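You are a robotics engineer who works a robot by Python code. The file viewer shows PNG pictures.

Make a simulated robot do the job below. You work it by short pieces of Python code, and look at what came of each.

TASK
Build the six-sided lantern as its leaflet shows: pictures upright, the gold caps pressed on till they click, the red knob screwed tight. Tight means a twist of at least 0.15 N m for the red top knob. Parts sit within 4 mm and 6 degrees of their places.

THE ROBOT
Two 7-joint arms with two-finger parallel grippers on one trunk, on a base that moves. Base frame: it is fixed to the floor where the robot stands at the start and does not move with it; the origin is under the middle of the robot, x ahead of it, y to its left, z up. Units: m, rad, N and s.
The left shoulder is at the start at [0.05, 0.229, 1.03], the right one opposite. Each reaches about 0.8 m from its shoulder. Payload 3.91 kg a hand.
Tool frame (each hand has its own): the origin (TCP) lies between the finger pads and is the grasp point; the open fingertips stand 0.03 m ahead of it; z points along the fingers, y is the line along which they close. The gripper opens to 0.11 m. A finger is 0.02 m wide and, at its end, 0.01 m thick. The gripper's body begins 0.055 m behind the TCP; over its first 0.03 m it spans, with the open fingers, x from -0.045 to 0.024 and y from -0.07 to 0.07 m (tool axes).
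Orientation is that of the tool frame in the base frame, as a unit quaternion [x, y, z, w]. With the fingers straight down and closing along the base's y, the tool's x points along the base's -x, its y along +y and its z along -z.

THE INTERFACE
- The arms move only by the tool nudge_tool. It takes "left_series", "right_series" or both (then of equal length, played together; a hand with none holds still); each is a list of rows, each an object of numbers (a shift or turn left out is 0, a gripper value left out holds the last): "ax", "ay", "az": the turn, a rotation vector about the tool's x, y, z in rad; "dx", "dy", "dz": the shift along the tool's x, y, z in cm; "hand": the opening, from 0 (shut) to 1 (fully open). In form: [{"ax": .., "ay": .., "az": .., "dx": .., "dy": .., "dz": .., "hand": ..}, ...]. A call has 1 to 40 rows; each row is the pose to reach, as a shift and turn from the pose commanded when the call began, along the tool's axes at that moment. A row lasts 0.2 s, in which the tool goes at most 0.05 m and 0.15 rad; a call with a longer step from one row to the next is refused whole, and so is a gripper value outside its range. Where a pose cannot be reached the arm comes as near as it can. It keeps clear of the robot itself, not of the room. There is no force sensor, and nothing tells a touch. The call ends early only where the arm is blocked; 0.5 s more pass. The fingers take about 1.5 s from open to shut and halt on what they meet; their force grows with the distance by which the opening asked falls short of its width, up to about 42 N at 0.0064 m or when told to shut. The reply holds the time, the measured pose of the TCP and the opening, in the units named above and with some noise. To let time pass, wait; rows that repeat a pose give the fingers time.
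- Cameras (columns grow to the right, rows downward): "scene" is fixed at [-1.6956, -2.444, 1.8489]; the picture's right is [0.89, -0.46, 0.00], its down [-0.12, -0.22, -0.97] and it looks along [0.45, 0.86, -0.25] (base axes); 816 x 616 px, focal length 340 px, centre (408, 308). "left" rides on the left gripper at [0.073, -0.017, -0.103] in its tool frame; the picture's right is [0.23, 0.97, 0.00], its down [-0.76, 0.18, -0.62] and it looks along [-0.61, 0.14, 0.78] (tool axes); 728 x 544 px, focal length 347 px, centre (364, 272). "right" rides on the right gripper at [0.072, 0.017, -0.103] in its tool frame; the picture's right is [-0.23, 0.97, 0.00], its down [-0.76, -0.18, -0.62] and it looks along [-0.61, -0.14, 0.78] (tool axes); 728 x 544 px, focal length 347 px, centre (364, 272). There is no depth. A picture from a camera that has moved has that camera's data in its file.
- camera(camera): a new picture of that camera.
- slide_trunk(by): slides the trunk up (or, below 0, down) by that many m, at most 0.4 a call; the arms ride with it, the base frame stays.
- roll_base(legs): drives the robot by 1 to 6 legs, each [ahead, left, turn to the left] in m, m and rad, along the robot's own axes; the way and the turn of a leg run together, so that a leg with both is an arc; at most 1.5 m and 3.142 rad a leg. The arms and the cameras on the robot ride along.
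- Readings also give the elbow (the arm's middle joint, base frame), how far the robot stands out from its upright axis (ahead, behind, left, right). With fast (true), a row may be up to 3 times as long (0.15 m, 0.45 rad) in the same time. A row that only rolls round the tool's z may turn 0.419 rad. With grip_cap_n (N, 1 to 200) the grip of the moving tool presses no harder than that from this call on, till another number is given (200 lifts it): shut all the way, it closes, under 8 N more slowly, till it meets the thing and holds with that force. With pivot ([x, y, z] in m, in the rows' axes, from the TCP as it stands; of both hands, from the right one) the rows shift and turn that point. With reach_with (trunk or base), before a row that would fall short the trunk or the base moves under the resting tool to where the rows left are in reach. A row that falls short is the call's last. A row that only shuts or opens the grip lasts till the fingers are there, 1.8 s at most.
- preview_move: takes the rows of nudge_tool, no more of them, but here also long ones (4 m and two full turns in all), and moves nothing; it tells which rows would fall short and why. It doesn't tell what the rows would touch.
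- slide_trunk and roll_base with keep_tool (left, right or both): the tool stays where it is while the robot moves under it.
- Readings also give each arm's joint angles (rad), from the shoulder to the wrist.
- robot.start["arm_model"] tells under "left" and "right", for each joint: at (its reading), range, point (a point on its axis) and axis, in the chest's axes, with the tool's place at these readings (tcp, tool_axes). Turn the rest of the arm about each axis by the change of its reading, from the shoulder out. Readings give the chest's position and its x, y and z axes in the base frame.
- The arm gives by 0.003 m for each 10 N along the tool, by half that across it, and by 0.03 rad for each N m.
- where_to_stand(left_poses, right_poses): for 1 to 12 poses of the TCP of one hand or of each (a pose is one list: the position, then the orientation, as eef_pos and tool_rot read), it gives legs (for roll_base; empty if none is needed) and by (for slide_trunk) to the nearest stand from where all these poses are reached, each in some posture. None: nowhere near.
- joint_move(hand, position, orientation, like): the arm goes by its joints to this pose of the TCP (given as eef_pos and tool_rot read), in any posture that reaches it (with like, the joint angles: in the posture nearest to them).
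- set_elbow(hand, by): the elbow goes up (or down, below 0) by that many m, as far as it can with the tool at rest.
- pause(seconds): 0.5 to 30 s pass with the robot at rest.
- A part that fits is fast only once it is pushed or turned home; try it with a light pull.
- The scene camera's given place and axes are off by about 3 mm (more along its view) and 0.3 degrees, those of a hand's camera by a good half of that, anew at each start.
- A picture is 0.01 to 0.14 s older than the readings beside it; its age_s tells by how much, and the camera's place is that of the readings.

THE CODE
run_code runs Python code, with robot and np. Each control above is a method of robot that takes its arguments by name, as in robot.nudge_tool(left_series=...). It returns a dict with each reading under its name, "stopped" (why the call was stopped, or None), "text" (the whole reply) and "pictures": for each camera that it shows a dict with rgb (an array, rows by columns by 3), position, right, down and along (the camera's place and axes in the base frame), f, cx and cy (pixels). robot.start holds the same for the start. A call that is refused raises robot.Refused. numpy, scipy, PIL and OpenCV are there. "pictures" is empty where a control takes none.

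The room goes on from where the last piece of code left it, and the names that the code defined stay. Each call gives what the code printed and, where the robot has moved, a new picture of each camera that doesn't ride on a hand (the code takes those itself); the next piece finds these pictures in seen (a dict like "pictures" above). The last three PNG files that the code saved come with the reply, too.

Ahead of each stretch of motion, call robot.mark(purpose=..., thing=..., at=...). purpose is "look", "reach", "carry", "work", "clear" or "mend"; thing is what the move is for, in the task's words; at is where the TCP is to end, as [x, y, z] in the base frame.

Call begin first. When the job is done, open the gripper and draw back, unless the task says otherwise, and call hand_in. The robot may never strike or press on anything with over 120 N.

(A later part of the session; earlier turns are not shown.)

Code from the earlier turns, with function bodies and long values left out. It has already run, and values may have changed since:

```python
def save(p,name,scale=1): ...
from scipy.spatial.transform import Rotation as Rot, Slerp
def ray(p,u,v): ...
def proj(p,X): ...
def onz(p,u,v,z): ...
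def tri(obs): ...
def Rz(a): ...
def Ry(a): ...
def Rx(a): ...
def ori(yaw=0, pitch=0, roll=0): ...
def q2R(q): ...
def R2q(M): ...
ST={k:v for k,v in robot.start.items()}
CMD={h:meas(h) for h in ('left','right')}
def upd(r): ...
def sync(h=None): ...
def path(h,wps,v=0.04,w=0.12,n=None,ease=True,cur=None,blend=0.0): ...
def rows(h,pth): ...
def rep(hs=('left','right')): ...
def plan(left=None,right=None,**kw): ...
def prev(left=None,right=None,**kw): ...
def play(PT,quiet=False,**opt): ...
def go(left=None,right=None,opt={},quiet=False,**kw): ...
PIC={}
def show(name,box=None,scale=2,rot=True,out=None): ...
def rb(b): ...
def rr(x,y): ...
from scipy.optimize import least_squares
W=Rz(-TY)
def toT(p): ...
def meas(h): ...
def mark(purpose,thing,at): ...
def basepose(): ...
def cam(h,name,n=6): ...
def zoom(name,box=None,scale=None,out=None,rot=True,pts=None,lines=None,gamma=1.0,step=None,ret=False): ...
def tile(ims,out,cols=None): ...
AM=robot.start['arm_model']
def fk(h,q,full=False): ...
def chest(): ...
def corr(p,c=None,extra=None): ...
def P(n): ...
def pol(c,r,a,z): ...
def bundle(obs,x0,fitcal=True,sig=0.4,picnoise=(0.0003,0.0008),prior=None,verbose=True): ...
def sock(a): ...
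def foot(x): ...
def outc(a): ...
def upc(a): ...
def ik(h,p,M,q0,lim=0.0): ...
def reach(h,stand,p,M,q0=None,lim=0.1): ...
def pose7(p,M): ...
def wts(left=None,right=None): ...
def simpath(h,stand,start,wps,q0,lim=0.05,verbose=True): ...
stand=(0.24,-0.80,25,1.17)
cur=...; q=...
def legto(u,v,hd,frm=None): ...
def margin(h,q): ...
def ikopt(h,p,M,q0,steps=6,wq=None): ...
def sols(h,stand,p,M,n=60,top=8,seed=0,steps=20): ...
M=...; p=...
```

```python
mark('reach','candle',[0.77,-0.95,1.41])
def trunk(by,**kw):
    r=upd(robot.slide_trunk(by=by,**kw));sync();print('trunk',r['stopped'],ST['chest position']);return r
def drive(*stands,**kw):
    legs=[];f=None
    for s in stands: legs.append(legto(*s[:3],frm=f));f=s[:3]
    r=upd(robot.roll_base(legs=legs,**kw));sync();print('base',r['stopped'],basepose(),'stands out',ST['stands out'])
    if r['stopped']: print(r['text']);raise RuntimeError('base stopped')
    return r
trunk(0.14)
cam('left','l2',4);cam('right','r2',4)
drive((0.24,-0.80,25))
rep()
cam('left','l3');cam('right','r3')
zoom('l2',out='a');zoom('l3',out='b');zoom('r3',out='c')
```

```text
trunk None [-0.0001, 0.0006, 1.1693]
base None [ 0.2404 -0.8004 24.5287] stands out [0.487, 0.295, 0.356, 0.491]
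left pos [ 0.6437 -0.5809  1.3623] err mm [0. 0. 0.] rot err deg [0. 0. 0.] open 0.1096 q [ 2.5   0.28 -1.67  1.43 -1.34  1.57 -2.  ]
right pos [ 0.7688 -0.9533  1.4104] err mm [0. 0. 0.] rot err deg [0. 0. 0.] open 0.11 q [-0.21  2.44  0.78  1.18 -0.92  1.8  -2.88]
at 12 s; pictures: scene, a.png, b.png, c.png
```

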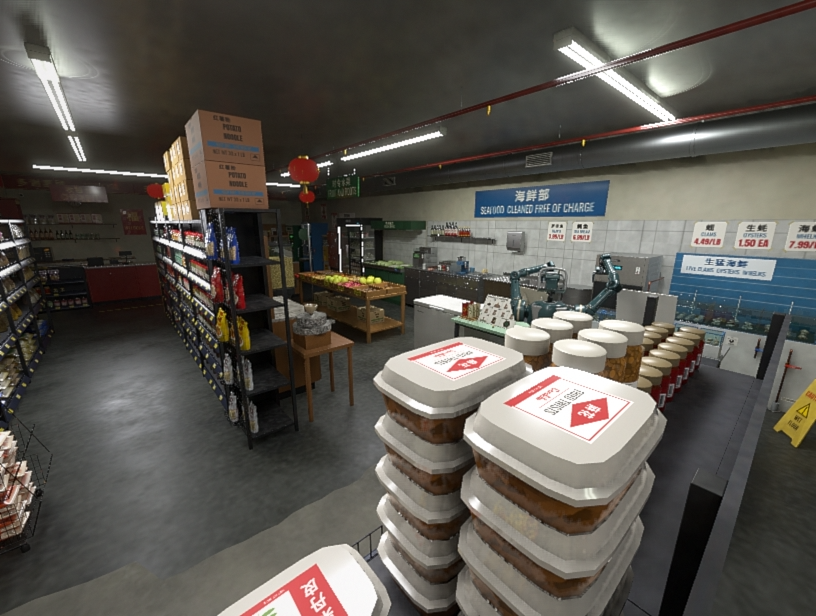

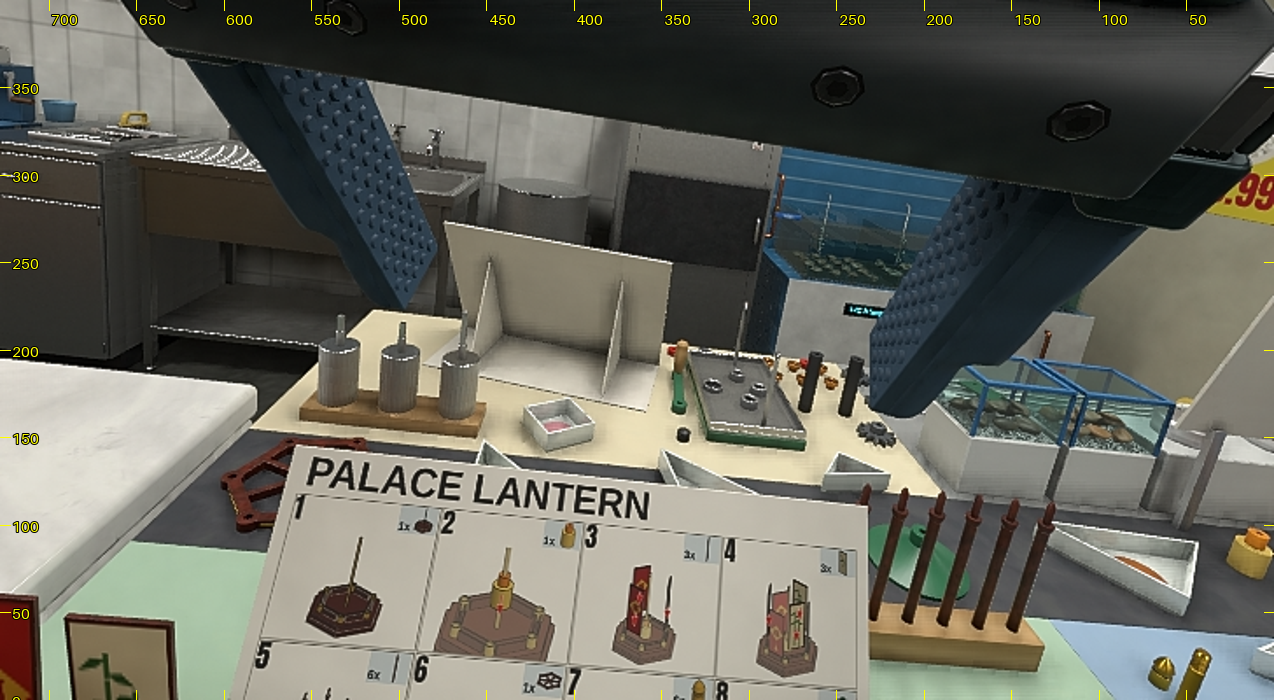

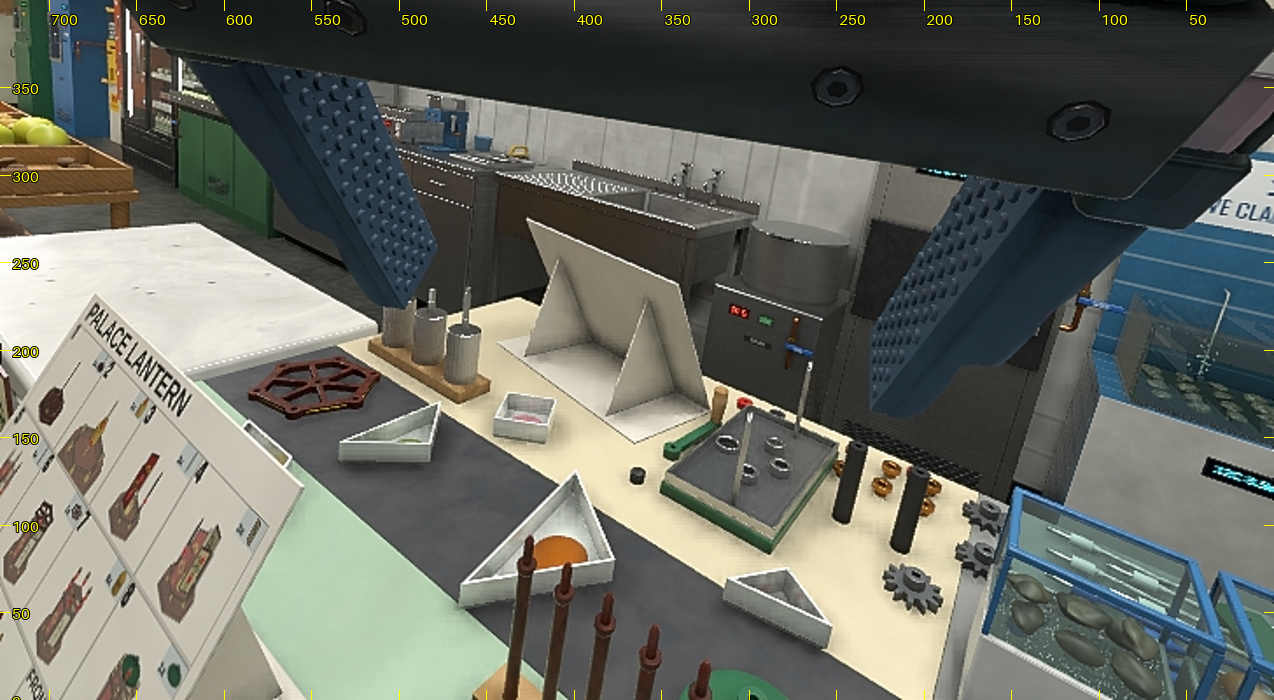

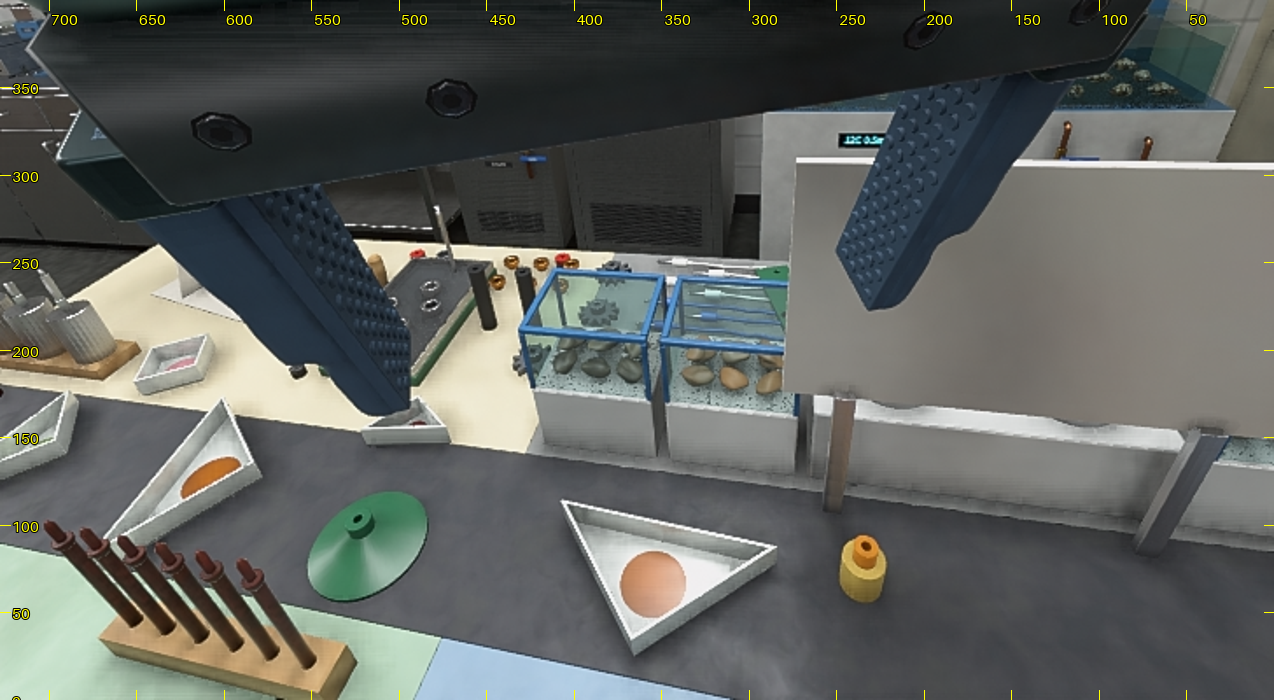

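```python
tile([zoom('r3',(210,50,260,105),12,ret=True),zoom('r1',(250,295,295,335),12,ret=True),zoom('l2',(0,62,40,108),12,ret=True)],'a')
print('post foot',onz(P('r3'),252,108,.848),onz(P('r3'),70,85,.848))
def onu(p,a,b,u):
    o,d=ray(p,a,b);return o+d*(u-o[0])/d[0]
print('board',onu(P('r3'),279,177,1.15),onu(P('r3'),273,310,1.15))
def cstand(): c,C=chest();return (c[0],c[1],np.degrees(np.arctan2(C[1,0],C[0,0])),c[2])
def jpath(h,q1,q0=None,n=11,stand=None):
    q0=np.array(ST[h+'_joint angles'] if q0 is None else q0);s=stand or cstand();C=Rz(s[2]);c=np.array([s[0],s[1],s[3]])
    for t in np.linspace(0,1,n):
        p,M,pts,_=fk(h,q0+(np.array(q1)-q0)*t,True);print('%.1f'%t,'tcp',np.round(C@p+c,3),'z',np.round(C@M[:,2],2),'wrist',np.round(C@pts[5]+c,3),'elbow',np.round(C@pts[3]+c,3))
def solve(h,p,M,like,stand=None,steps=10):
    s=stand or cstand();C=Rz(s[2]);c=np.array([s[0],s[1],s[3]])
    q,e,pts=ikopt(h,C.T@(np.array(p)-c),C.T@M,like,steps)
    print('err %.4f margin %.2f'%(e,margin(h,q).min()),np.round(q,2),'elbow',np.round(C@pts[3]+c,3));return q
q=solve('right',[0.92,-1.06,1.0],ori(-8,62,180),[0.67,0.98,-0.75,1.13,0.19,-0.61,-1.99]);jpath('right',q)
```

```text
post foot [ 1.1191 -1.0524  0.848 ] [ 1.1225 -1.3586  0.848 ]
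board [ 1.15   -0.9955  0.994 ] [ 1.15   -0.9939  1.2621]
err 0.0001 margin 0.61 [ 0.51  1.43 -0.68  1.9   0.33 -1.01 -1.75] elbow [ 0.543 -1.248  1.129]
0.0 tcp [ 0.77  -0.953  1.41 ] z [ 0.34  0.15 -0.93] wrist [ 0.704 -0.982  1.586] elbow [ 0.517 -1.133  1.407]
0.1 tcp [ 0.801 -0.956  1.396] z [ 0.41  0.38 -0.83] wrist [ 0.723 -1.029  1.554] elbow [ 0.511 -1.164  1.389]
0.2 tcp [ 0.831 -0.962  1.387] z [ 0.48  0.58 -0.66] wrist [ 0.74  -1.072  1.513] elbow [ 0.506 -1.191  1.367]
0.3 tcp [ 0.86  -0.974  1.378] z [ 0.55  0.7  -0.45] wrist [ 0.755 -1.107  1.464] elbow [ 0.503 -1.215  1.341]
0.4 tcp [ 0.889 -0.993  1.366] z [ 0.64  0.73 -0.23] wrist [ 0.768 -1.133  1.409] elbow [ 0.501 -1.234  1.313]
0.5 tcp [ 0.918 -1.02   1.343] z [ 0.74  0.67 -0.04] wrist [ 0.777 -1.146  1.351] elbow [ 0.503 -1.249  1.283]
0.6 tcp [ 0.944 -1.048  1.303] z [0.85 0.52 0.07] wrist [ 0.782 -1.147  1.291] elbow [ 0.506 -1.259  1.251]
0.7 tcp [ 0.962 -1.071  1.245] z [0.94 0.34 0.07] wrist [ 0.784 -1.135  1.232] elbow [ 0.512 -1.264  1.219]
0.8 tcp [ 0.967 -1.083  1.169] z [ 0.99  0.15 -0.04] wrist [ 0.78  -1.112  1.177] elbow [ 0.52  -1.264  1.187]
0.9 tcp [ 0.954 -1.079  1.084] z [ 0.97 -0.01 -0.24] wrist [ 0.77  -1.078  1.129] elbow [ 0.531 -1.258  1.157]
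1.0 tcp [ 0.92 -1.06  1.  ] z [ 0.87 -0.12 -0.47] wrist [ 0.754 -1.037  1.089] elbow [ 0.543 -1.248  1.129]
at 12 s; pictures: a.png
```

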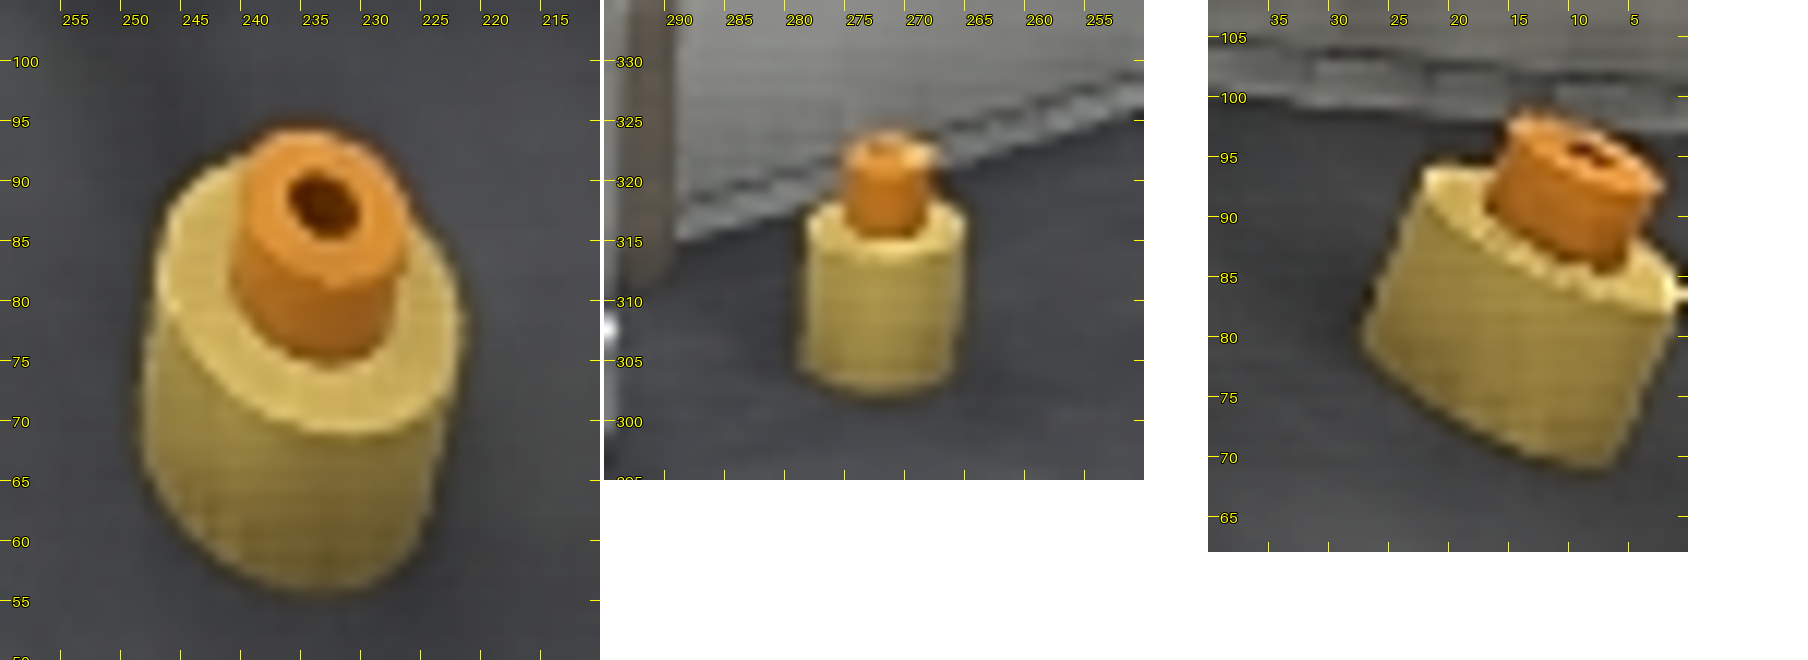

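```python
def jm(h,p,M,like=None):
    kw=dict(hand=h,position=[float(x) for x in W.T@np.array(p)],orientation=[float(x) for x in R2q(W.T@M)])
    if like is not None: kw['like']=[float(x) for x in like]
    r=upd(robot.joint_move(**kw));CMD[h]=(np.array(p,float),M);print('jm',r['stopped']);rep([h]);print('elbow',W@ST[h+'_elbow'],'chest',ST['chest position'])
    if r['stopped']: sync(h);print(r['text']);raise RuntimeError('jm stopped')
    return r
print(tri([(P('r3'),233.1,87.9),(P('r1'),271.3,322.5),(P('l2'),8.3,95.2)]))
mark('reach','candle',[0.93,-1.062,0.99])
jm('right',[0.93,-1.062,0.99],ori(-8,62,180),q)
cam('right','r4');zoom('r4',out='a',rot=False)
```

```text
(array([ 1.0415, -1.074 ,  0.9105]), [array([-0.4, -0. ]), array([ 0.7, -0.6]), array([-1. ,  0.3])])
jm None
right pos [ 0.9307 -1.062   0.989 ] err mm [ 0.7  0.  -1. ] rot err deg [-0.05 -0.06  0.19] open 0.11 q [ 0.47  1.39 -0.64  1.85  0.32 -0.98 -1.78]
elbow [ 0.5455 -1.2398  1.1157] chest [0.4109, -0.7251, 1.1697]
at 16 s; pictures: scene, a.png
```

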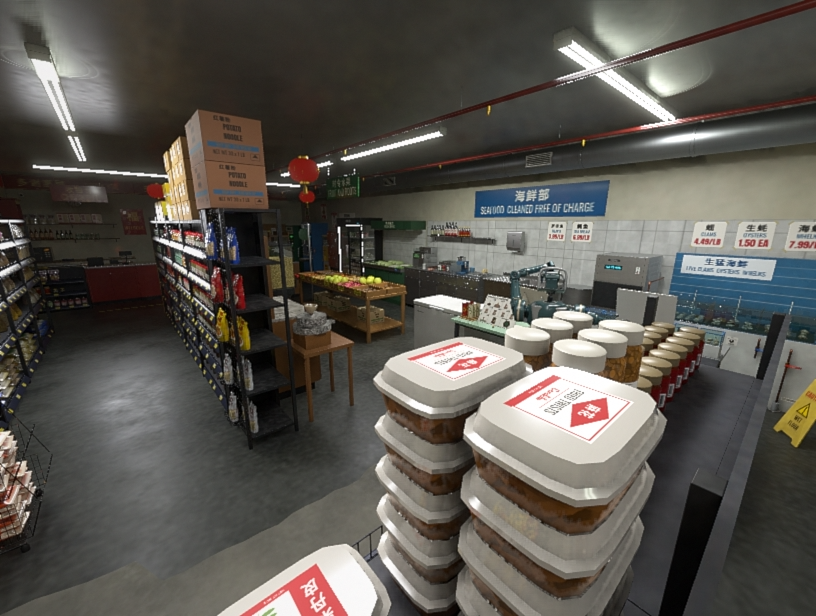

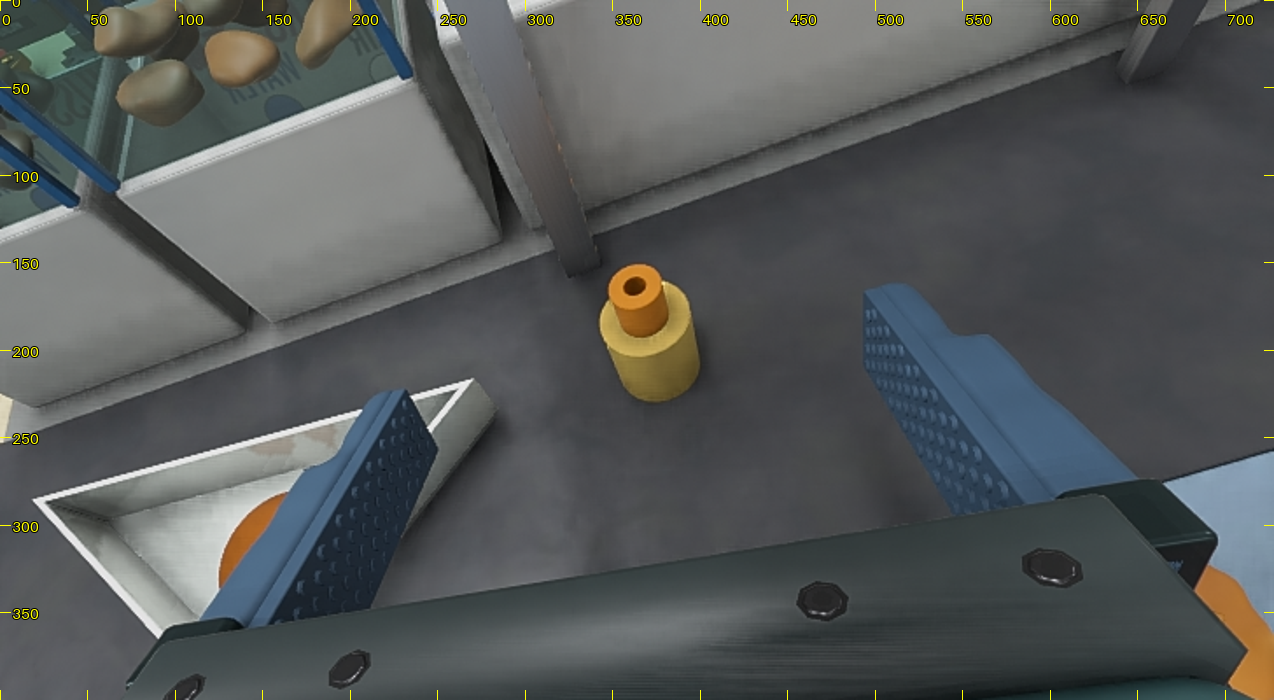

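```python
from scipy.ndimage import map_coordinates, gaussian_filter1d
def circ(c,r,n=48,a0=0,a1=360):
    a=np.radians(np.linspace(a0,a1,n));return np.stack([c[0]+r*np.cos(a),c[1]+r*np.sin(a),np.full(n,c[2])],1)
def samp(img,uv): return np.stack([map_coordinates(img[...,k].astype(float),[uv[...,1]-.5,uv[...,0]-.5],order=3 if False else 1,mode='nearest') for k in range(3)],-1)
def edges(name,uv,rng=3.,thr=6.,chan=None):
    """for a projected curve uv find the nearest strong edge along the normals; returns idx, points, normals"""
    img=PIC[name]['rgb'];t=np.gradient(uv,axis=0);t/=np.linalg.norm(t,axis=1)[:,None]+1e-12;n=np.stack([t[:,1],-t[:,0]],1)
    s=np.arange(-rng-1.5,rng+1.51,.125)
    pr_=np.mean([samp(img,uv[:,None]+s[None,:,None]*n[:,None]+k*t[:,None]) for k in(-.5,0,.5)],0)
    g=gaussian_filter1d(pr_,4,axis=1,order=1)*8
    m=np.linalg.norm(g,axis=2) if chan is None else np.maximum(g@np.array(chan,float),0)
    m=np.where(np.abs(s)<=rng,m,0);k=np.argmax(m*np.exp(-.5*(s/(1.2*rng))**2),1)
    for i in range(len(k)):
        while 0<k[i]<len(s)-1 and max(m[i,k[i]-1],m[i,k[i]+1])>m[i,k[i]]: k[i]+=1 if m[i,k[i]+1]>m[i,k[i]-1] else -1
    ok=(m[np.arange(len(k)),k]>thr)&(np.abs(s[k])<rng-.1)&(uv[:,0]>2)&(uv[:,0]<726)&(uv[:,1]>2)
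    return np.where(ok)[0],(uv+s[k][:,None]*n)[ok],n[ok]
def efit(items,x0,free=None,rngs=(4,2.5,1.5,1.5),cams=None,verbose=True,prior=None):
    """items: (picture, fn(params,cam)->Nx3 curve[,chan]). fits params with fixed cameras"""
    x=dict(x0);free=free or list(x0)
    cs={it[0]:(cams or {}).get(it[0]) or P(it[0]) for it in items}
    for rng in rngs:
        E=[edges(it[0],proj(cs[it[0]],it[1](x,cs[it[0]])),rng,chan=it[2] if len(it)>2 else None) for it in items]
        def res(v):
            y=dict(x);y.update(zip(free,v))
            r=[((proj(cs[it[0]],it[1](y,cs[it[0]]))[i]-pt)*n).sum(1) for it,(i,pt,n) in zip(items,E)]
            for kk,(m,s) in(prior or {}).items(): r.append([(y[kk]-m)/s])
            return np.concatenate(r)
        s=least_squares(res,[x[k] for k in free],x_scale='jac',loss='soft_l1',f_scale=.3);x.update(zip(free,s.x))
    if verbose: print({k:round(float(x[k]),5) for k in free},'rms %.2f n %d'%(np.sqrt(np.mean(s.fun**2)),len(s.fun)),[len(e[0]) for e in E])
    return x
def over(items,x,name,box,scale=None,rot=True,gamma=1.,cams=None,**kw):
    c=(cams or {}).get(name) or P(name)
    return zoom(c,box,scale,rot=rot,gamma=gamma,lines=[it[1](x,c) for it in items if it[0]==name],ret=True,**kw)
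def az(c,cam): d=cam['position']-np.array(c);return np.degrees(np.arctan2(d[1],d[0]))
def ring(r,z,half=None,n=40):   # circle round (u,v); half: degrees about the side facing the camera
    def f(x,cam):
        c=(x['u'],x['v'],z(x) if callable(z) else x[z]);rr_=x[r] if isinstance(r,str) else r
        if half is None: return circ(c,rr_,n)
        a=az(c,cam)+(180 if half<0 else 0);return circ(c,rr_,n,a-abs(half),a+abs(half))
    return f
def side(r,z0,z1,sgn,n=12):
    def f(x,cam):
        rr_=x[r] if isinstance(r,str) else r;g=lambda z:z(x) if callable(z) else x[z] if isinstance(z,str) else z
        d=cam['position'][:2]-[x['u'],x['v']];a=np.arctan2(d[1],d[0])+sgn*np.arccos(rr_/np.linalg.norm(d))
        return np.stack([np.full(n,x['u']+rr_*np.cos(a)),np.full(n,x['v']+rr_*np.sin(a)),np.linspace(g(z0),g(z1),n)],1)
    return f
def candle_items(n,hole=True): return [(n,ring('rf','zf')),(n,ring('rb','zb',110)),(n,ring('rb','z0',80)),(n,side('rb','z0','zb',1)),(n,side('rb','z0','zb',-1)),(n,ring('rf','zb',80))]+([(n,ring('rh','zf'))] if hole else [])
X1,_=tri([(P('r3'),233.1,87.9),(P('r1'),271.3,322.5),(P('r4'),362.6,163.5)]);print(X1,_)
its=candle_items('r4')+candle_items('r3')+candle_items('r1',False)
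xc=efit(its,dict(u=X1[0],v=X1[1],zf=X1[2],zb=X1[2]-.017,z0=X1[2]-.062,rf=.011,rb=.02,rh=.0047))
tile([over(its,xc,'r4',(325,140,415,240),8,rot=False),over(its,xc,'r3',(210,50,260,105),12)],'a')
```

```text
[ 1.038  -1.0726  0.9144] [array([ 0. , -0.4]), array([0.3, 0.2]), array([0.9, 0.1])]
{'u': 1.03845, 'v': -1.0722, 'zf': 0.91419, 'zb': 0.89458, 'z0': 0.8559, 'rf': 0.01074, 'rb': 0.01963, 'rh': 0.00454} rms 0.44 n 624 [38, 39, 40, 12, 12, 40, 40, 37, 39, 40, 12, 12, 40, 40, 40, 39, 40, 12, 12, 40]
at 16 s; pictures: a.png
```

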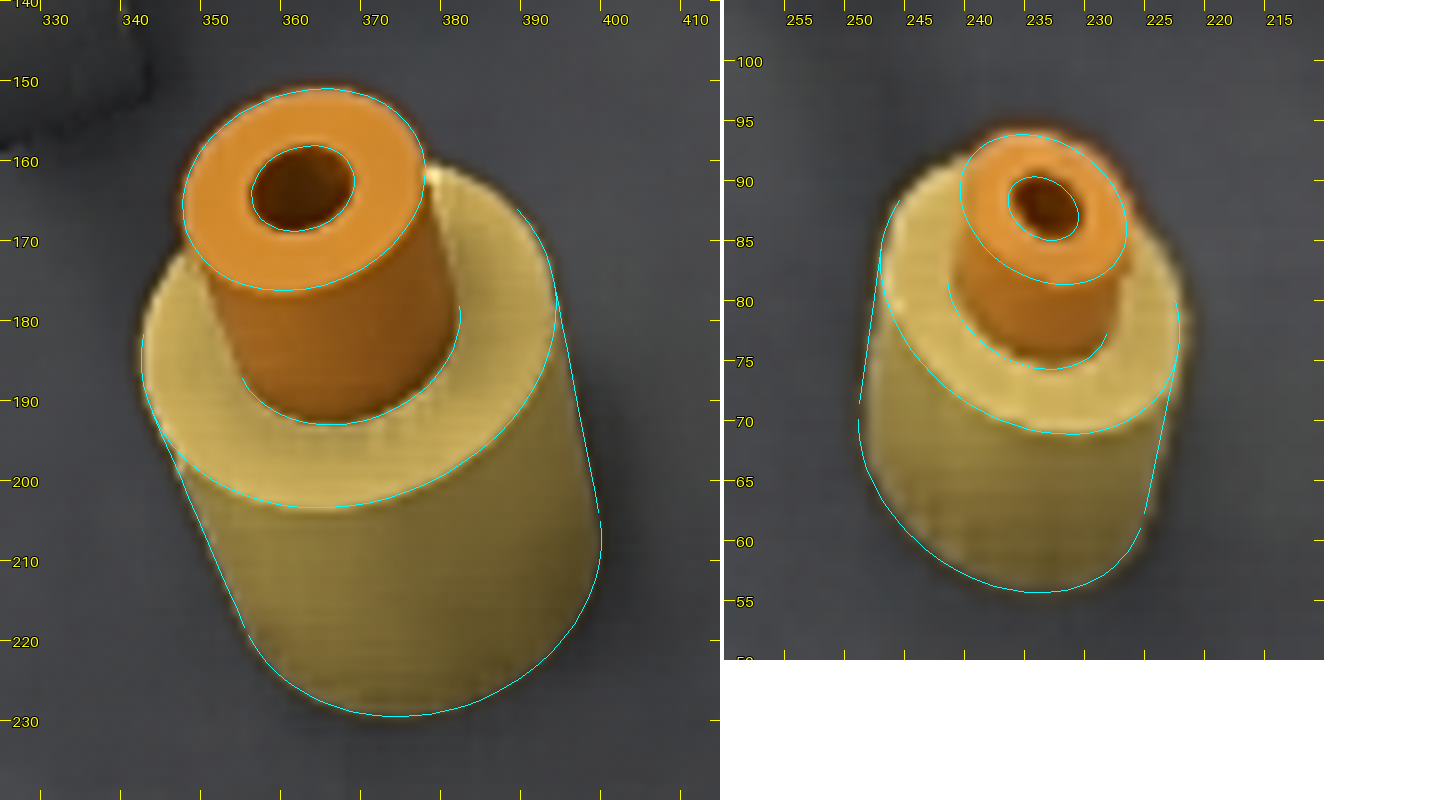

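```python
MOUNT={}
for h in('left','right'):
    A=[];B=[]
    for n,p in PIC.items():
        if p['hand']==h:
            t,M=p['tcp'];A.append(M.T@(p['position']-t));B.append(M.T@np.stack([p['right'],p['down'],p['along']],1))
    MOUNT[h]=(np.mean(A,0),Rot.from_matrix(B).mean().as_matrix());print(h,np.array(A)*1000,MOUNT[h][1])
def tcpof(name):
    p=PIC[name];t,Mm=MOUNT[p['hand']];M=np.stack([p['right'],p['down'],p['along']],1)@Mm.T
    U,_,Vt=np.linalg.svd(M);M=U@Vt
    return p['position']-M@t,M
def tool(name,X): t,M=tcpof(name);return np.array(X)@M.T+t
def finger(name,s,op=0.11): return tool(name,[[.01,s*op/2,-.05],[.01,s*op/2,.03],[-.01,s*op/2,.03],[-.01,s*op/2,-.05]])
tile([zoom(P('r4'),(110,200,290,370),4,rot=False,ret=True,lines=[finger('r4',-1)],gamma=.7),zoom(P('r4'),(470,140,650,310),4,rot=False,ret=True,lines=[finger('r4',1)],gamma=.7)],'a')
tile([zoom(P('l1'),(80,140,260,310),4,rot=False,ret=True,lines=[finger('l1',-1,.1096)],gamma=.6),zoom(P('l1'),(450,200,630,370),4,rot=False,ret=True,lines=[finger('l1',1,.1096)],gamma=.6)],'b')
```

```text
left [[  70.5     -16.     -104.1   ]
 [  73.2054  -17.958  -102.3069]
 [  71.7212  -17.8629 -101.1918]
 [  73.7526  -17.6535 -103.2302]] [[ 0.2275 -0.762  -0.6063]
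 [ 0.9738  0.1779  0.1417]
 [-0.0001 -0.6226  0.7825]]
right [[  71.8638   18.2511 -103.6638]
 [  72.6289   16.4842 -103.7302]
 [  73.5537   16.8595 -102.5139]
 [  71.6787   18.1553 -101.5227]
 [  73.7255   16.4999 -103.6356]] [[-0.2284 -0.7606 -0.6077]
 [ 0.9736 -0.1784 -0.1425]
 [-0.0001 -0.6242  0.7813]]
at 16 s; pictures: a.png, b.png
```

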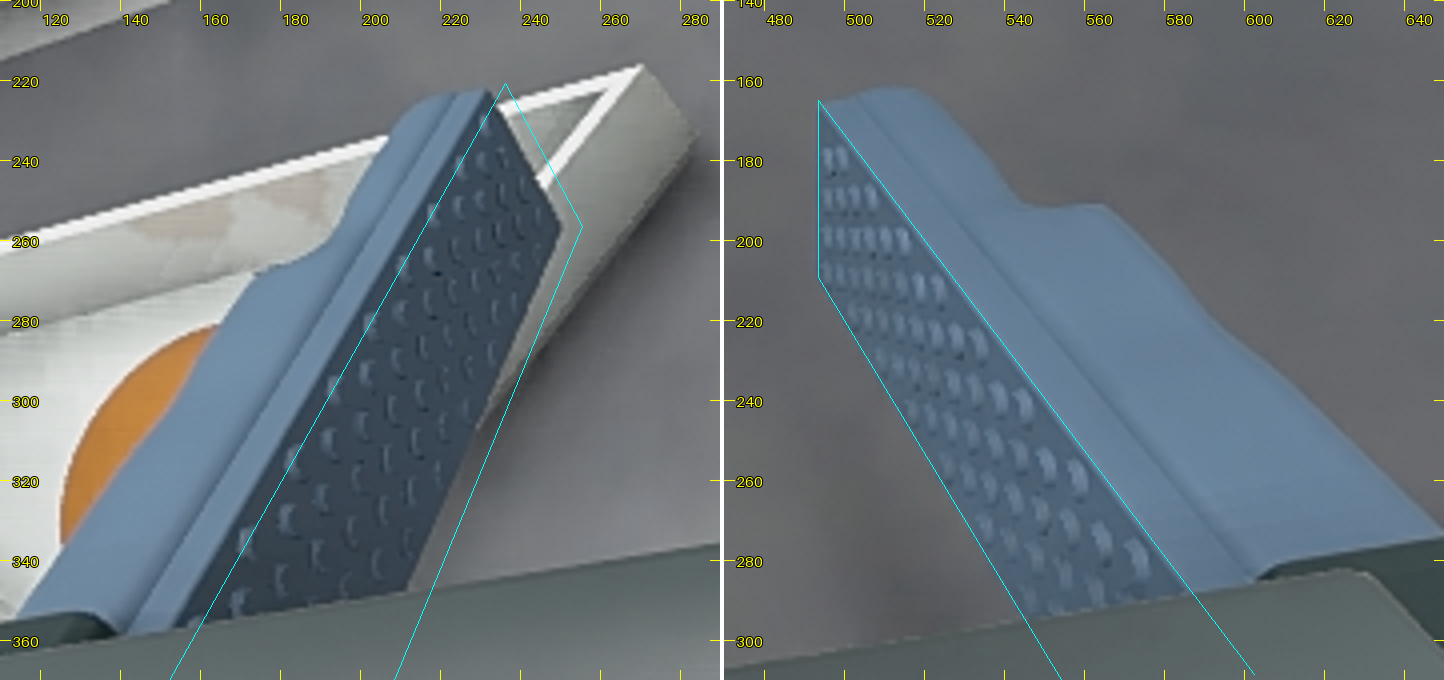

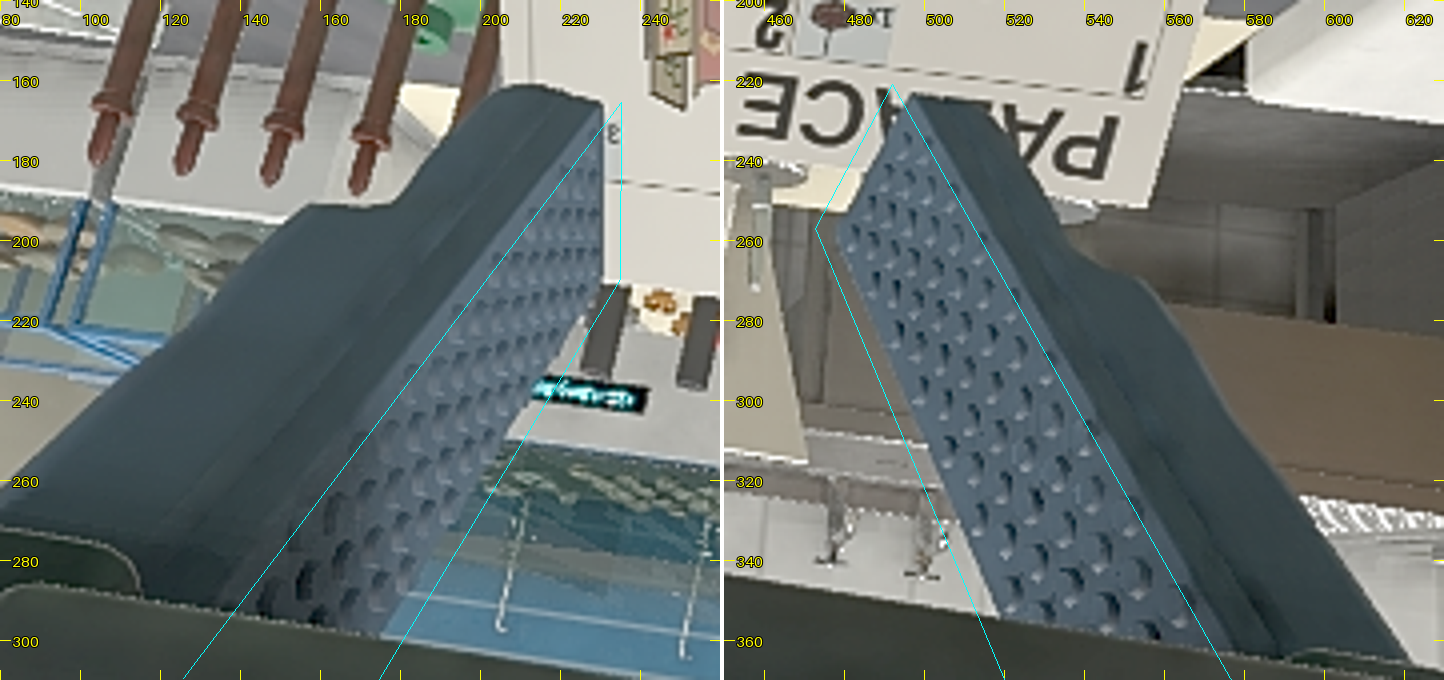

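```python
for n,p in PIC.items():
    t,M=p['tcp'];B=M.T@np.stack([p['right'],p['down'],p['along']],1)
    print(n,'tcp',t,'cam',p['position'],'drot mrad',np.round(Rot.from_matrix(B@MOUNT[p['hand']][1].T).as_rotvec()*1000,1))
for a,b in(('l1','l2'),('r1','r2')):
    print(a,b,'dtcp',(PIC[b]['tcp'][0]-PIC[a]['tcp'][0])*1000,'dcam',(PIC[b]['position']-PIC[a]['position'])*1000,
      'drot tcp',Rot.from_matrix(PIC[b]['tcp'][1]@PIC[a]['tcp'][1].T).as_rotvec()*1000,'drot cam',Rot.from_matrix(tcpof(b)[1]@tcpof(a)[1].T).as_rotvec()*1000)
def fkT(h):
    p,M=fk(h,ST[h+'_joint angles']);c,C=chest();return C@p+c,C@M
for h in('left','right'): print(h,(fkT(h)[0]-meas(h)[0])*1000,Rot.from_matrix(fkT(h)[1]@meas(h)[1].T).as_rotvec()*1000)
p=cam('left','l4');t,M=p['tcp'];print(t,M.T@(p['position']-t),p['position']-PIC['l3']['position'],t-PIC['l3']['tcp'][0])
print(np.abs(PIC['l4']['rgb'].astype(float)-PIC['l3']['rgb']).mean())
print(ST['text'])
```

```text
l0 tcp [ 0.4668 -0.1118  1.1613] cam [ 0.3945 -0.1115  1.2654] drot mrad [-0.6 -0.7  0.2]
r0 tcp [ 0.2271 -0.3492  1.2006] cam [ 0.161  -0.3156  1.3043] drot mrad [0.5 0.7 2. ]
l1 tcp [ 0.455  -0.0741  1.2216] cam [ 0.3321 -0.0644  1.2526] drot mrad [ 1.8 -1.   2.2]
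r1 tcp [ 0.3279 -0.4456  1.2705] cam [ 0.2285 -0.405   1.3396] drot mrad [-0.7 -1.1 -0.9]
l2 tcp [ 0.4546 -0.0749  1.3603] cam [ 0.3337 -0.0652  1.3917] drot mrad [-1.6 -0.4 -2.3]
r2 tcp [ 0.3278 -0.4453  1.4098] cam [ 0.2278 -0.4043  1.477 ] drot mrad [ 1.3  1.5 -2. ]
l3 tcp [ 0.6437 -0.5809  1.3623] cam [ 0.5395 -0.6484  1.3937] drot mrad [ 0.4  2.2 -0.2]
r3 tcp [ 0.7688 -0.9533  1.4104] cam [ 0.666  -0.9801  1.4774] drot mrad [ 1.6  1.6 -0.5]
r4 tcp [ 0.9307 -1.062   0.989 ] cam [ 0.8719 -1.0705  1.1027] drot mrad [-2.7 -2.6  1.4]
l1 l2 dtcp [ -0.3748  -0.7345 138.7   ] dcam [  1.544   -0.8696 139.1   ] drot tcp [ 1.2437  2.3464 -1.8761] drot cam [1.1161 3.0094 3.7588]
r1 r2 dtcp [ -0.03     0.3148 139.3   ] dcam [ -0.667    0.6671 137.4   ] drot tcp [ 0.9321 -4.6414  0.3841] drot cam [-0.6387 -1.6005  0.5982]
left [-0.4203  1.6359 -0.9249] [ 0.1559 -1.5878  1.5419]
right [-1.0438  0.9812 -0.0321] [-0.4202  4.5121 -2.7964]
[ 0.6432 -0.58    1.3621] [ 0.0734 -0.0177 -0.1027] [0.0002 0.0012 0.0001] [-0.0005  0.0009 -0.0002]
4.2405361182934715
t: 16.0
left_eef_pos: [0.7572, -0.4204, 1.3621]
left_tool_rot: [-0.303, 0.89, 0.112, 0.322]
left_opening: 0.1096
left_joint angles: [2.503, 0.278, -1.669, 1.433, -1.344, 1.573, -2.0]
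left_elbow: [0.4133, -0.3522, 1.4095]
right_eef_pos: [1.1457, -0.8254, 0.989]
right_tool_rot: [0.856, 0.039, 0.515, -0.023]
right_opening: 0.11
right_joint angles: [0.466, 1.386, -0.637, 1.85, 0.316, -0.983, -1.782]
right_elbow: [0.8104, -1.0853, 1.1157]
trunk travel left (down, up): [-0.389, 0.114]
robot x, y, heading: [0.4143, -0.7257, 0.655]
stands out: [0.581, 0.295, 0.357, 0.599]
chest position: [0.4109, -0.7251, 1.1697]
chest axes: [[0.7907, 0.6122, -0.0001], [-0.6122, 0.7907, 0.0], [0.0, 0.0001, 1.0]]
at 16 s; pictures: none, as the robot has not moved
```

```python
Sy=np.diag([1,-1,1.]);Sx=np.diag([-1,1,1.])
Mm=Rot.from_matrix([MOUNT['left'][1],Sy@MOUNT['right'][1]@Sx]).mean().as_matrix()
MOUNT={'left':(np.array([.0726,-.0173,-.1029]),Mm),'right':(np.array([.0726,.0173,-.1029]),Sy@Mm@Sx)}
def fuse(p):
    if p.get('fused'): return p
    t,Mm=MOUNT[p['hand']];Mc=np.stack([p['right'],p['down'],p['along']],1)@Mm.T
    M=Rot.from_matrix([Mc,p['tcp'][1]]).mean().as_matrix()
    pos=0.3*(p['position']-M@t)+0.7*p['tcp'][0]
    p['raw']=(p['position'],Mc,p['tcp']);p['tcp']=(pos,M);p['position']=pos+M@t;p['right'],p['down'],p['along']=(M@Mm).T;p['fused']=True
    return p
for p in PIC.values(): fuse(p)
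_cam=cam
def cam(h,name,n=6):
    p=fuse(_cam(h,name,n));p['cmd']=CMD[h];return p
def tcpof(name): return PIC[name]['tcp']
def grip(h,g,cap=None,n=1):
    opt={} if cap is None else dict(grip_cap_n=cap)
    r=play({h:[(CMD[h][0],CMD[h][1],g)]*n},quiet=True,**opt);print(h,'opening',ST[h+'_opening'],'t',ST['t']);return r
Mg=ori(-8,57,180);zt=Mg[:,2]
pg=np.array([1.0385,-1.0722,0.883])-0.015*zt
mark('reach','candle',pg)
prev(right=[(pg-0.05*zt+[0,0,0.005],Mg,0.62),(pg,Mg,0.62,0.02)])
go(right=[(pg-0.05*zt+[0,0,0.005],Mg,0.62),(pg,Mg,0.62,0.02)])
cam('right','r5');zoom('r5',out='a',rot=False)
its=candle_items('r5');x5=efit(its,xc,free=['u','v'],rngs=(8,5,3,1.5))
tile([over(its,x5,'r5',(290,130,450,320),5,rot=False)],'b')
```

```text
every row is in reach
right pos [ 1.026  -1.0702  0.8925] err mm [0.  0.2 1.3] rot err deg [-0.07 -0.02 -0.08] open 0.0685 q [ 0.68  1.01 -0.76  1.22  0.34 -0.72 -2.08]
{'u': 1.04029, 'v': -1.07264} rms 0.53 n 223 [40, 40, 40, 11, 12, 40, 40]
at 18 s; pictures: scene, a.png, b.png
```

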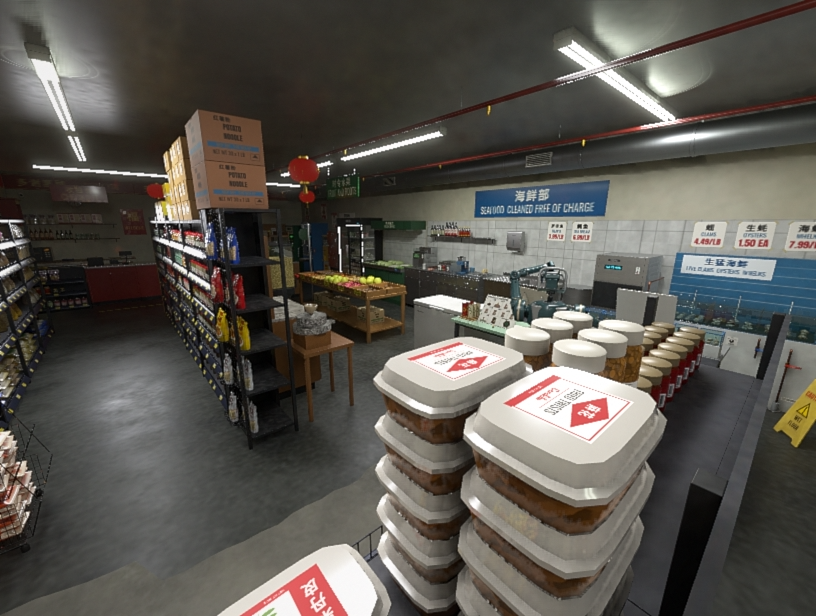

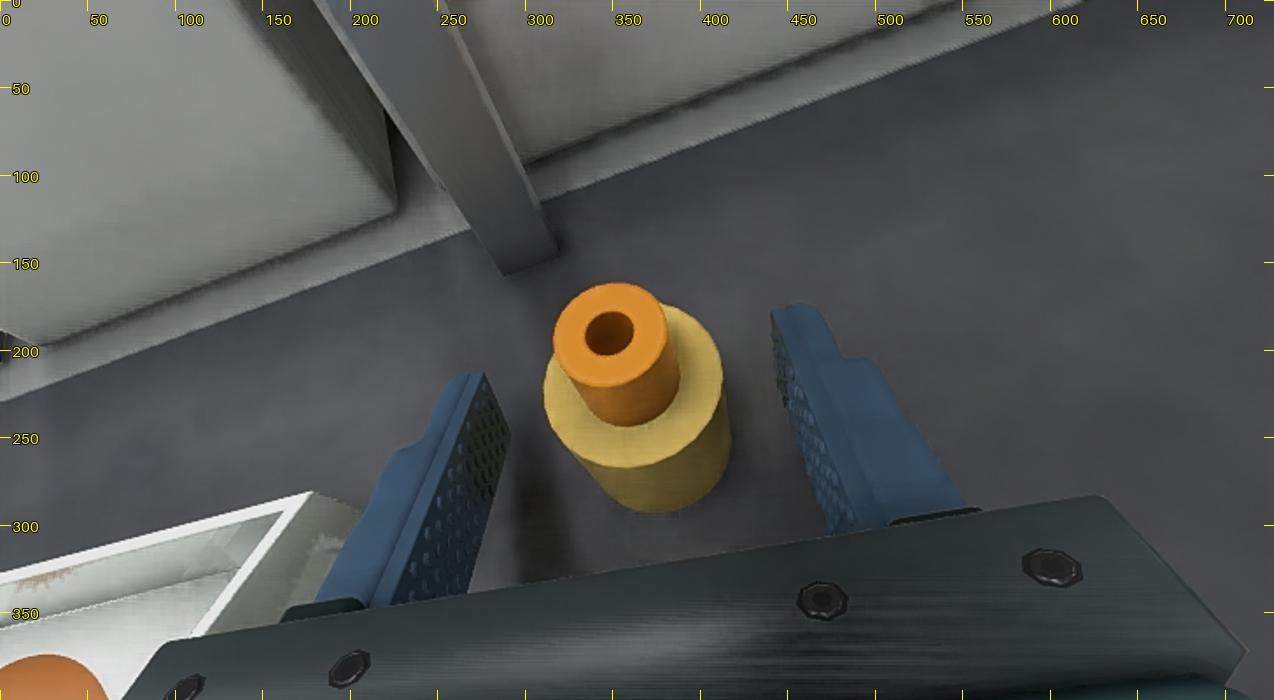

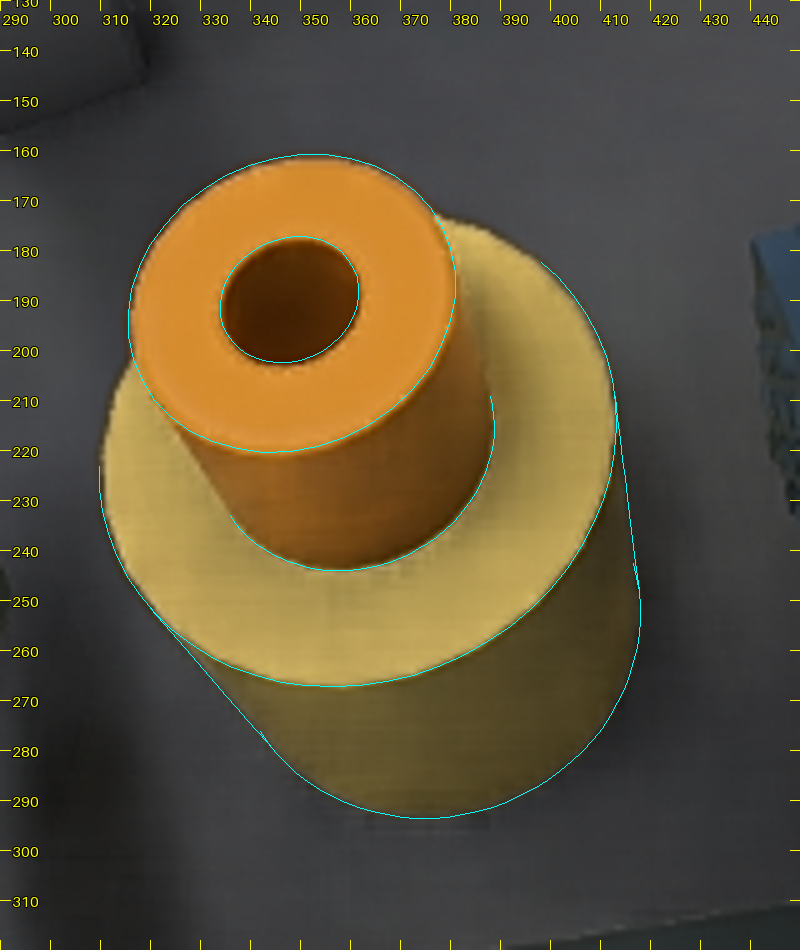

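```python
grip('right',0,cap=20)
cam('right','r6')
its=candle_items('r6');x6=efit(its,x5,free=['u','v','zf','zb','z0'],rngs=(5,3,1.5))
ims=[over(its,x6,'r6',(290,130,450,320),4,rot=False)];tile(ims,'b')
def look_pose(h,campos,yaw,pitch,roll=0):
    M=ori(yaw,pitch,roll);return np.array(campos)-M@MOUNT[h][0],M
pL,ML=look_pose('left',[0.382,-0.333,1.19],-36,38);print(pL)
Mr=ori(60,57,180)
pR=np.array([0.624,-0.473,1.17])-0.075*np.array([np.cos(np.radians(60)),np.sin(np.radians(60)),0])
wr=[(CMD['right'][0]+[-0.01,0,0.06],None,None,0.03),([0.86,-0.93,1.10],ori(15,57,180)),(pR,Mr)]
prev(left=[([0.50,-0.42,1.26],ori(-10,39)),(pL,ML)],right=wr)
```

```text
right opening 0.0389 t 19.8
{'u': 1.04049, 'v': -1.07112, 'zf': 0.91171, 'zb': 0.89214, 'z0': 0.85321} rms 0.32 n 223 [40, 40, 40, 12, 11, 40, 40]
[ 0.4897 -0.3899  1.1536]
left hand would fall short: row 19, 20, 21, 22 (row 19: joint 6, 7 at its end (1 is at the shoulder); short by 0.013 m and 0.07 rad; another posture of the arm reaches the last pose; with reach_with the robot looks for a place from which the rows are in reach)
at 20 s; pictures: scene, b.png
```

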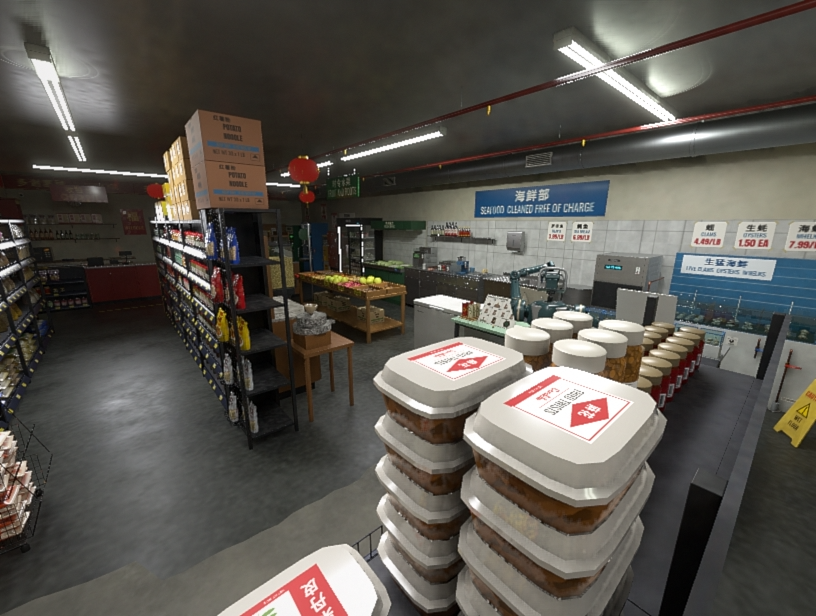

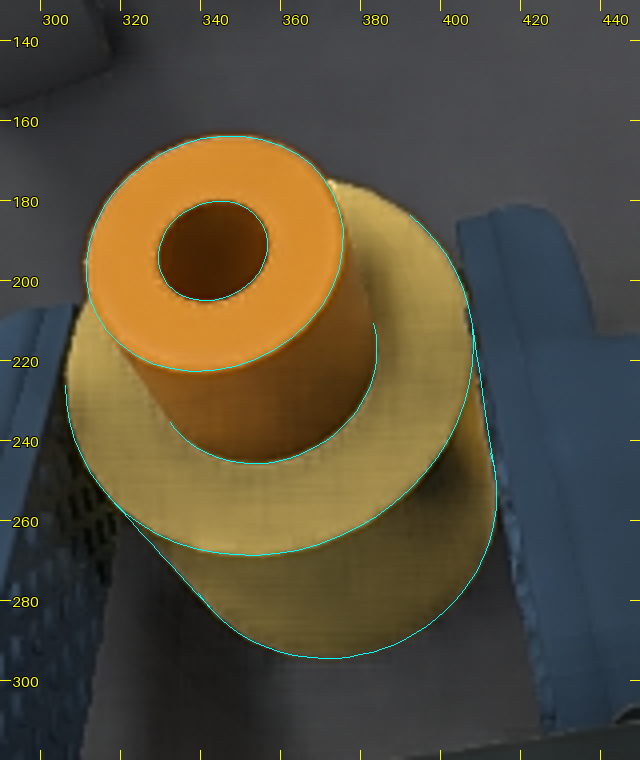

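```python
for azm,d,z,pt in((160,.27,1.19,38),(168,.27,1.19,38),(160,.25,1.22,32),(175,.25,1.2,35)):
    pL,ML=look_pose('left',pol((.624,-.473),d,azm,z),azm-186,pt);print(azm,pL)
    prev(left=[([0.50,-0.45,1.26],ori(-0,39)),(pL,ML)],right=wr)
    solve('left',pL,ML,ST['left_joint angles'])
```

```text
160 [ 0.4862 -0.418   1.1536]
left hand would fall short: row 22 (row 22: joint 6, 7 at its end (1 is at the shoulder); short by 0.005 m and 0.017 rad; another posture of the arm reaches the last pose; with reach_with the robot looks for a place from which the rows are in reach)
err 0.0114 margin 0.02 [ 0.87  0.79 -0.03  2.22 -1.56  1.99 -2.98] elbow [ 0.259 -0.296  1.044]
168 [ 0.4799 -0.4377  1.1536]
every row is in reach
err 0.0000 margin 0.11 [ 1.64  1.39 -1.1   2.32 -1.34  1.31 -2.89] elbow [ 0.127 -0.266  1.185]
160 [ 0.501  -0.4228  1.1712]
every row is in reach
err 0.0005 margin 0.02 [ 1.06  0.83 -0.25  2.11 -1.53  1.99 -2.98] elbow [ 0.27  -0.285  1.084]
175 [ 0.4946 -0.4568  1.1574]
every row is in reach
err 0.0000 margin 0.19 [ 1.8   1.25 -1.24  2.32 -1.42  1.38 -2.63] elbow [ 0.167 -0.263  1.204]
at 20 s; pictures: scene
```

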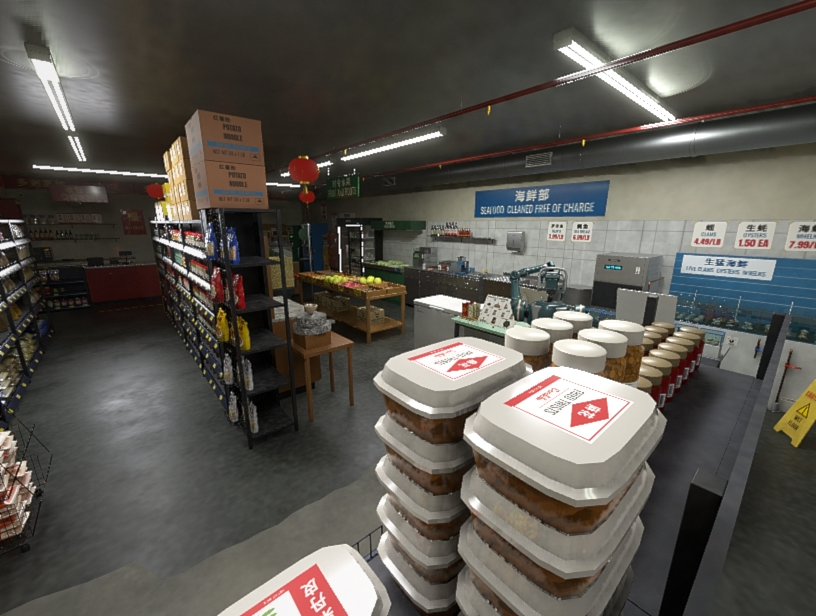

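```python
def hdir(a): return np.array([np.cos(np.radians(a)),np.sin(np.radians(a)),0.])
UP=np.array([0,0,1.])
pL,ML=look_pose('left',pol((.624,-.473),.28,168,1.19),168-186,38)
Mr=ori(65,57,180)
pR=np.array([0.624,-0.473,1.175])-0.075*hdir(65)
wr=[(CMD['right'][0]+[-0.01,0,0.06],None,None,0.03),([0.86,-0.93,1.10],ori(15,57,180)),(pR,Mr)]
mark('carry','candle',pR)
go(left=[([0.49,-0.45,1.25],ori(-0,39)),(pL,ML)],right=wr)
cam('right','r7');cam('left','l7')
zoom('r7',out='a',rot=False);zoom('l7',out='b')
```

```text
left pos [ 0.4683 -0.4341  1.1532] err mm [-1.9  1.5 -0.4] rot err deg [-0.16  0.05 -0.15] open 0.1096 q [ 2.21  1.45 -1.69  2.33 -1.27  1.23 -2.94]
right pos [ 0.5903 -0.5416  1.1749] err mm [-2.  -0.6 -0.1] rot err deg [-0.2  -0.    0.05] open 0.0391 q [ 1.37  0.17 -1.01  2.04  0.77 -1.56 -2.27]
at 25 s; pictures: scene, a.png, b.png
```

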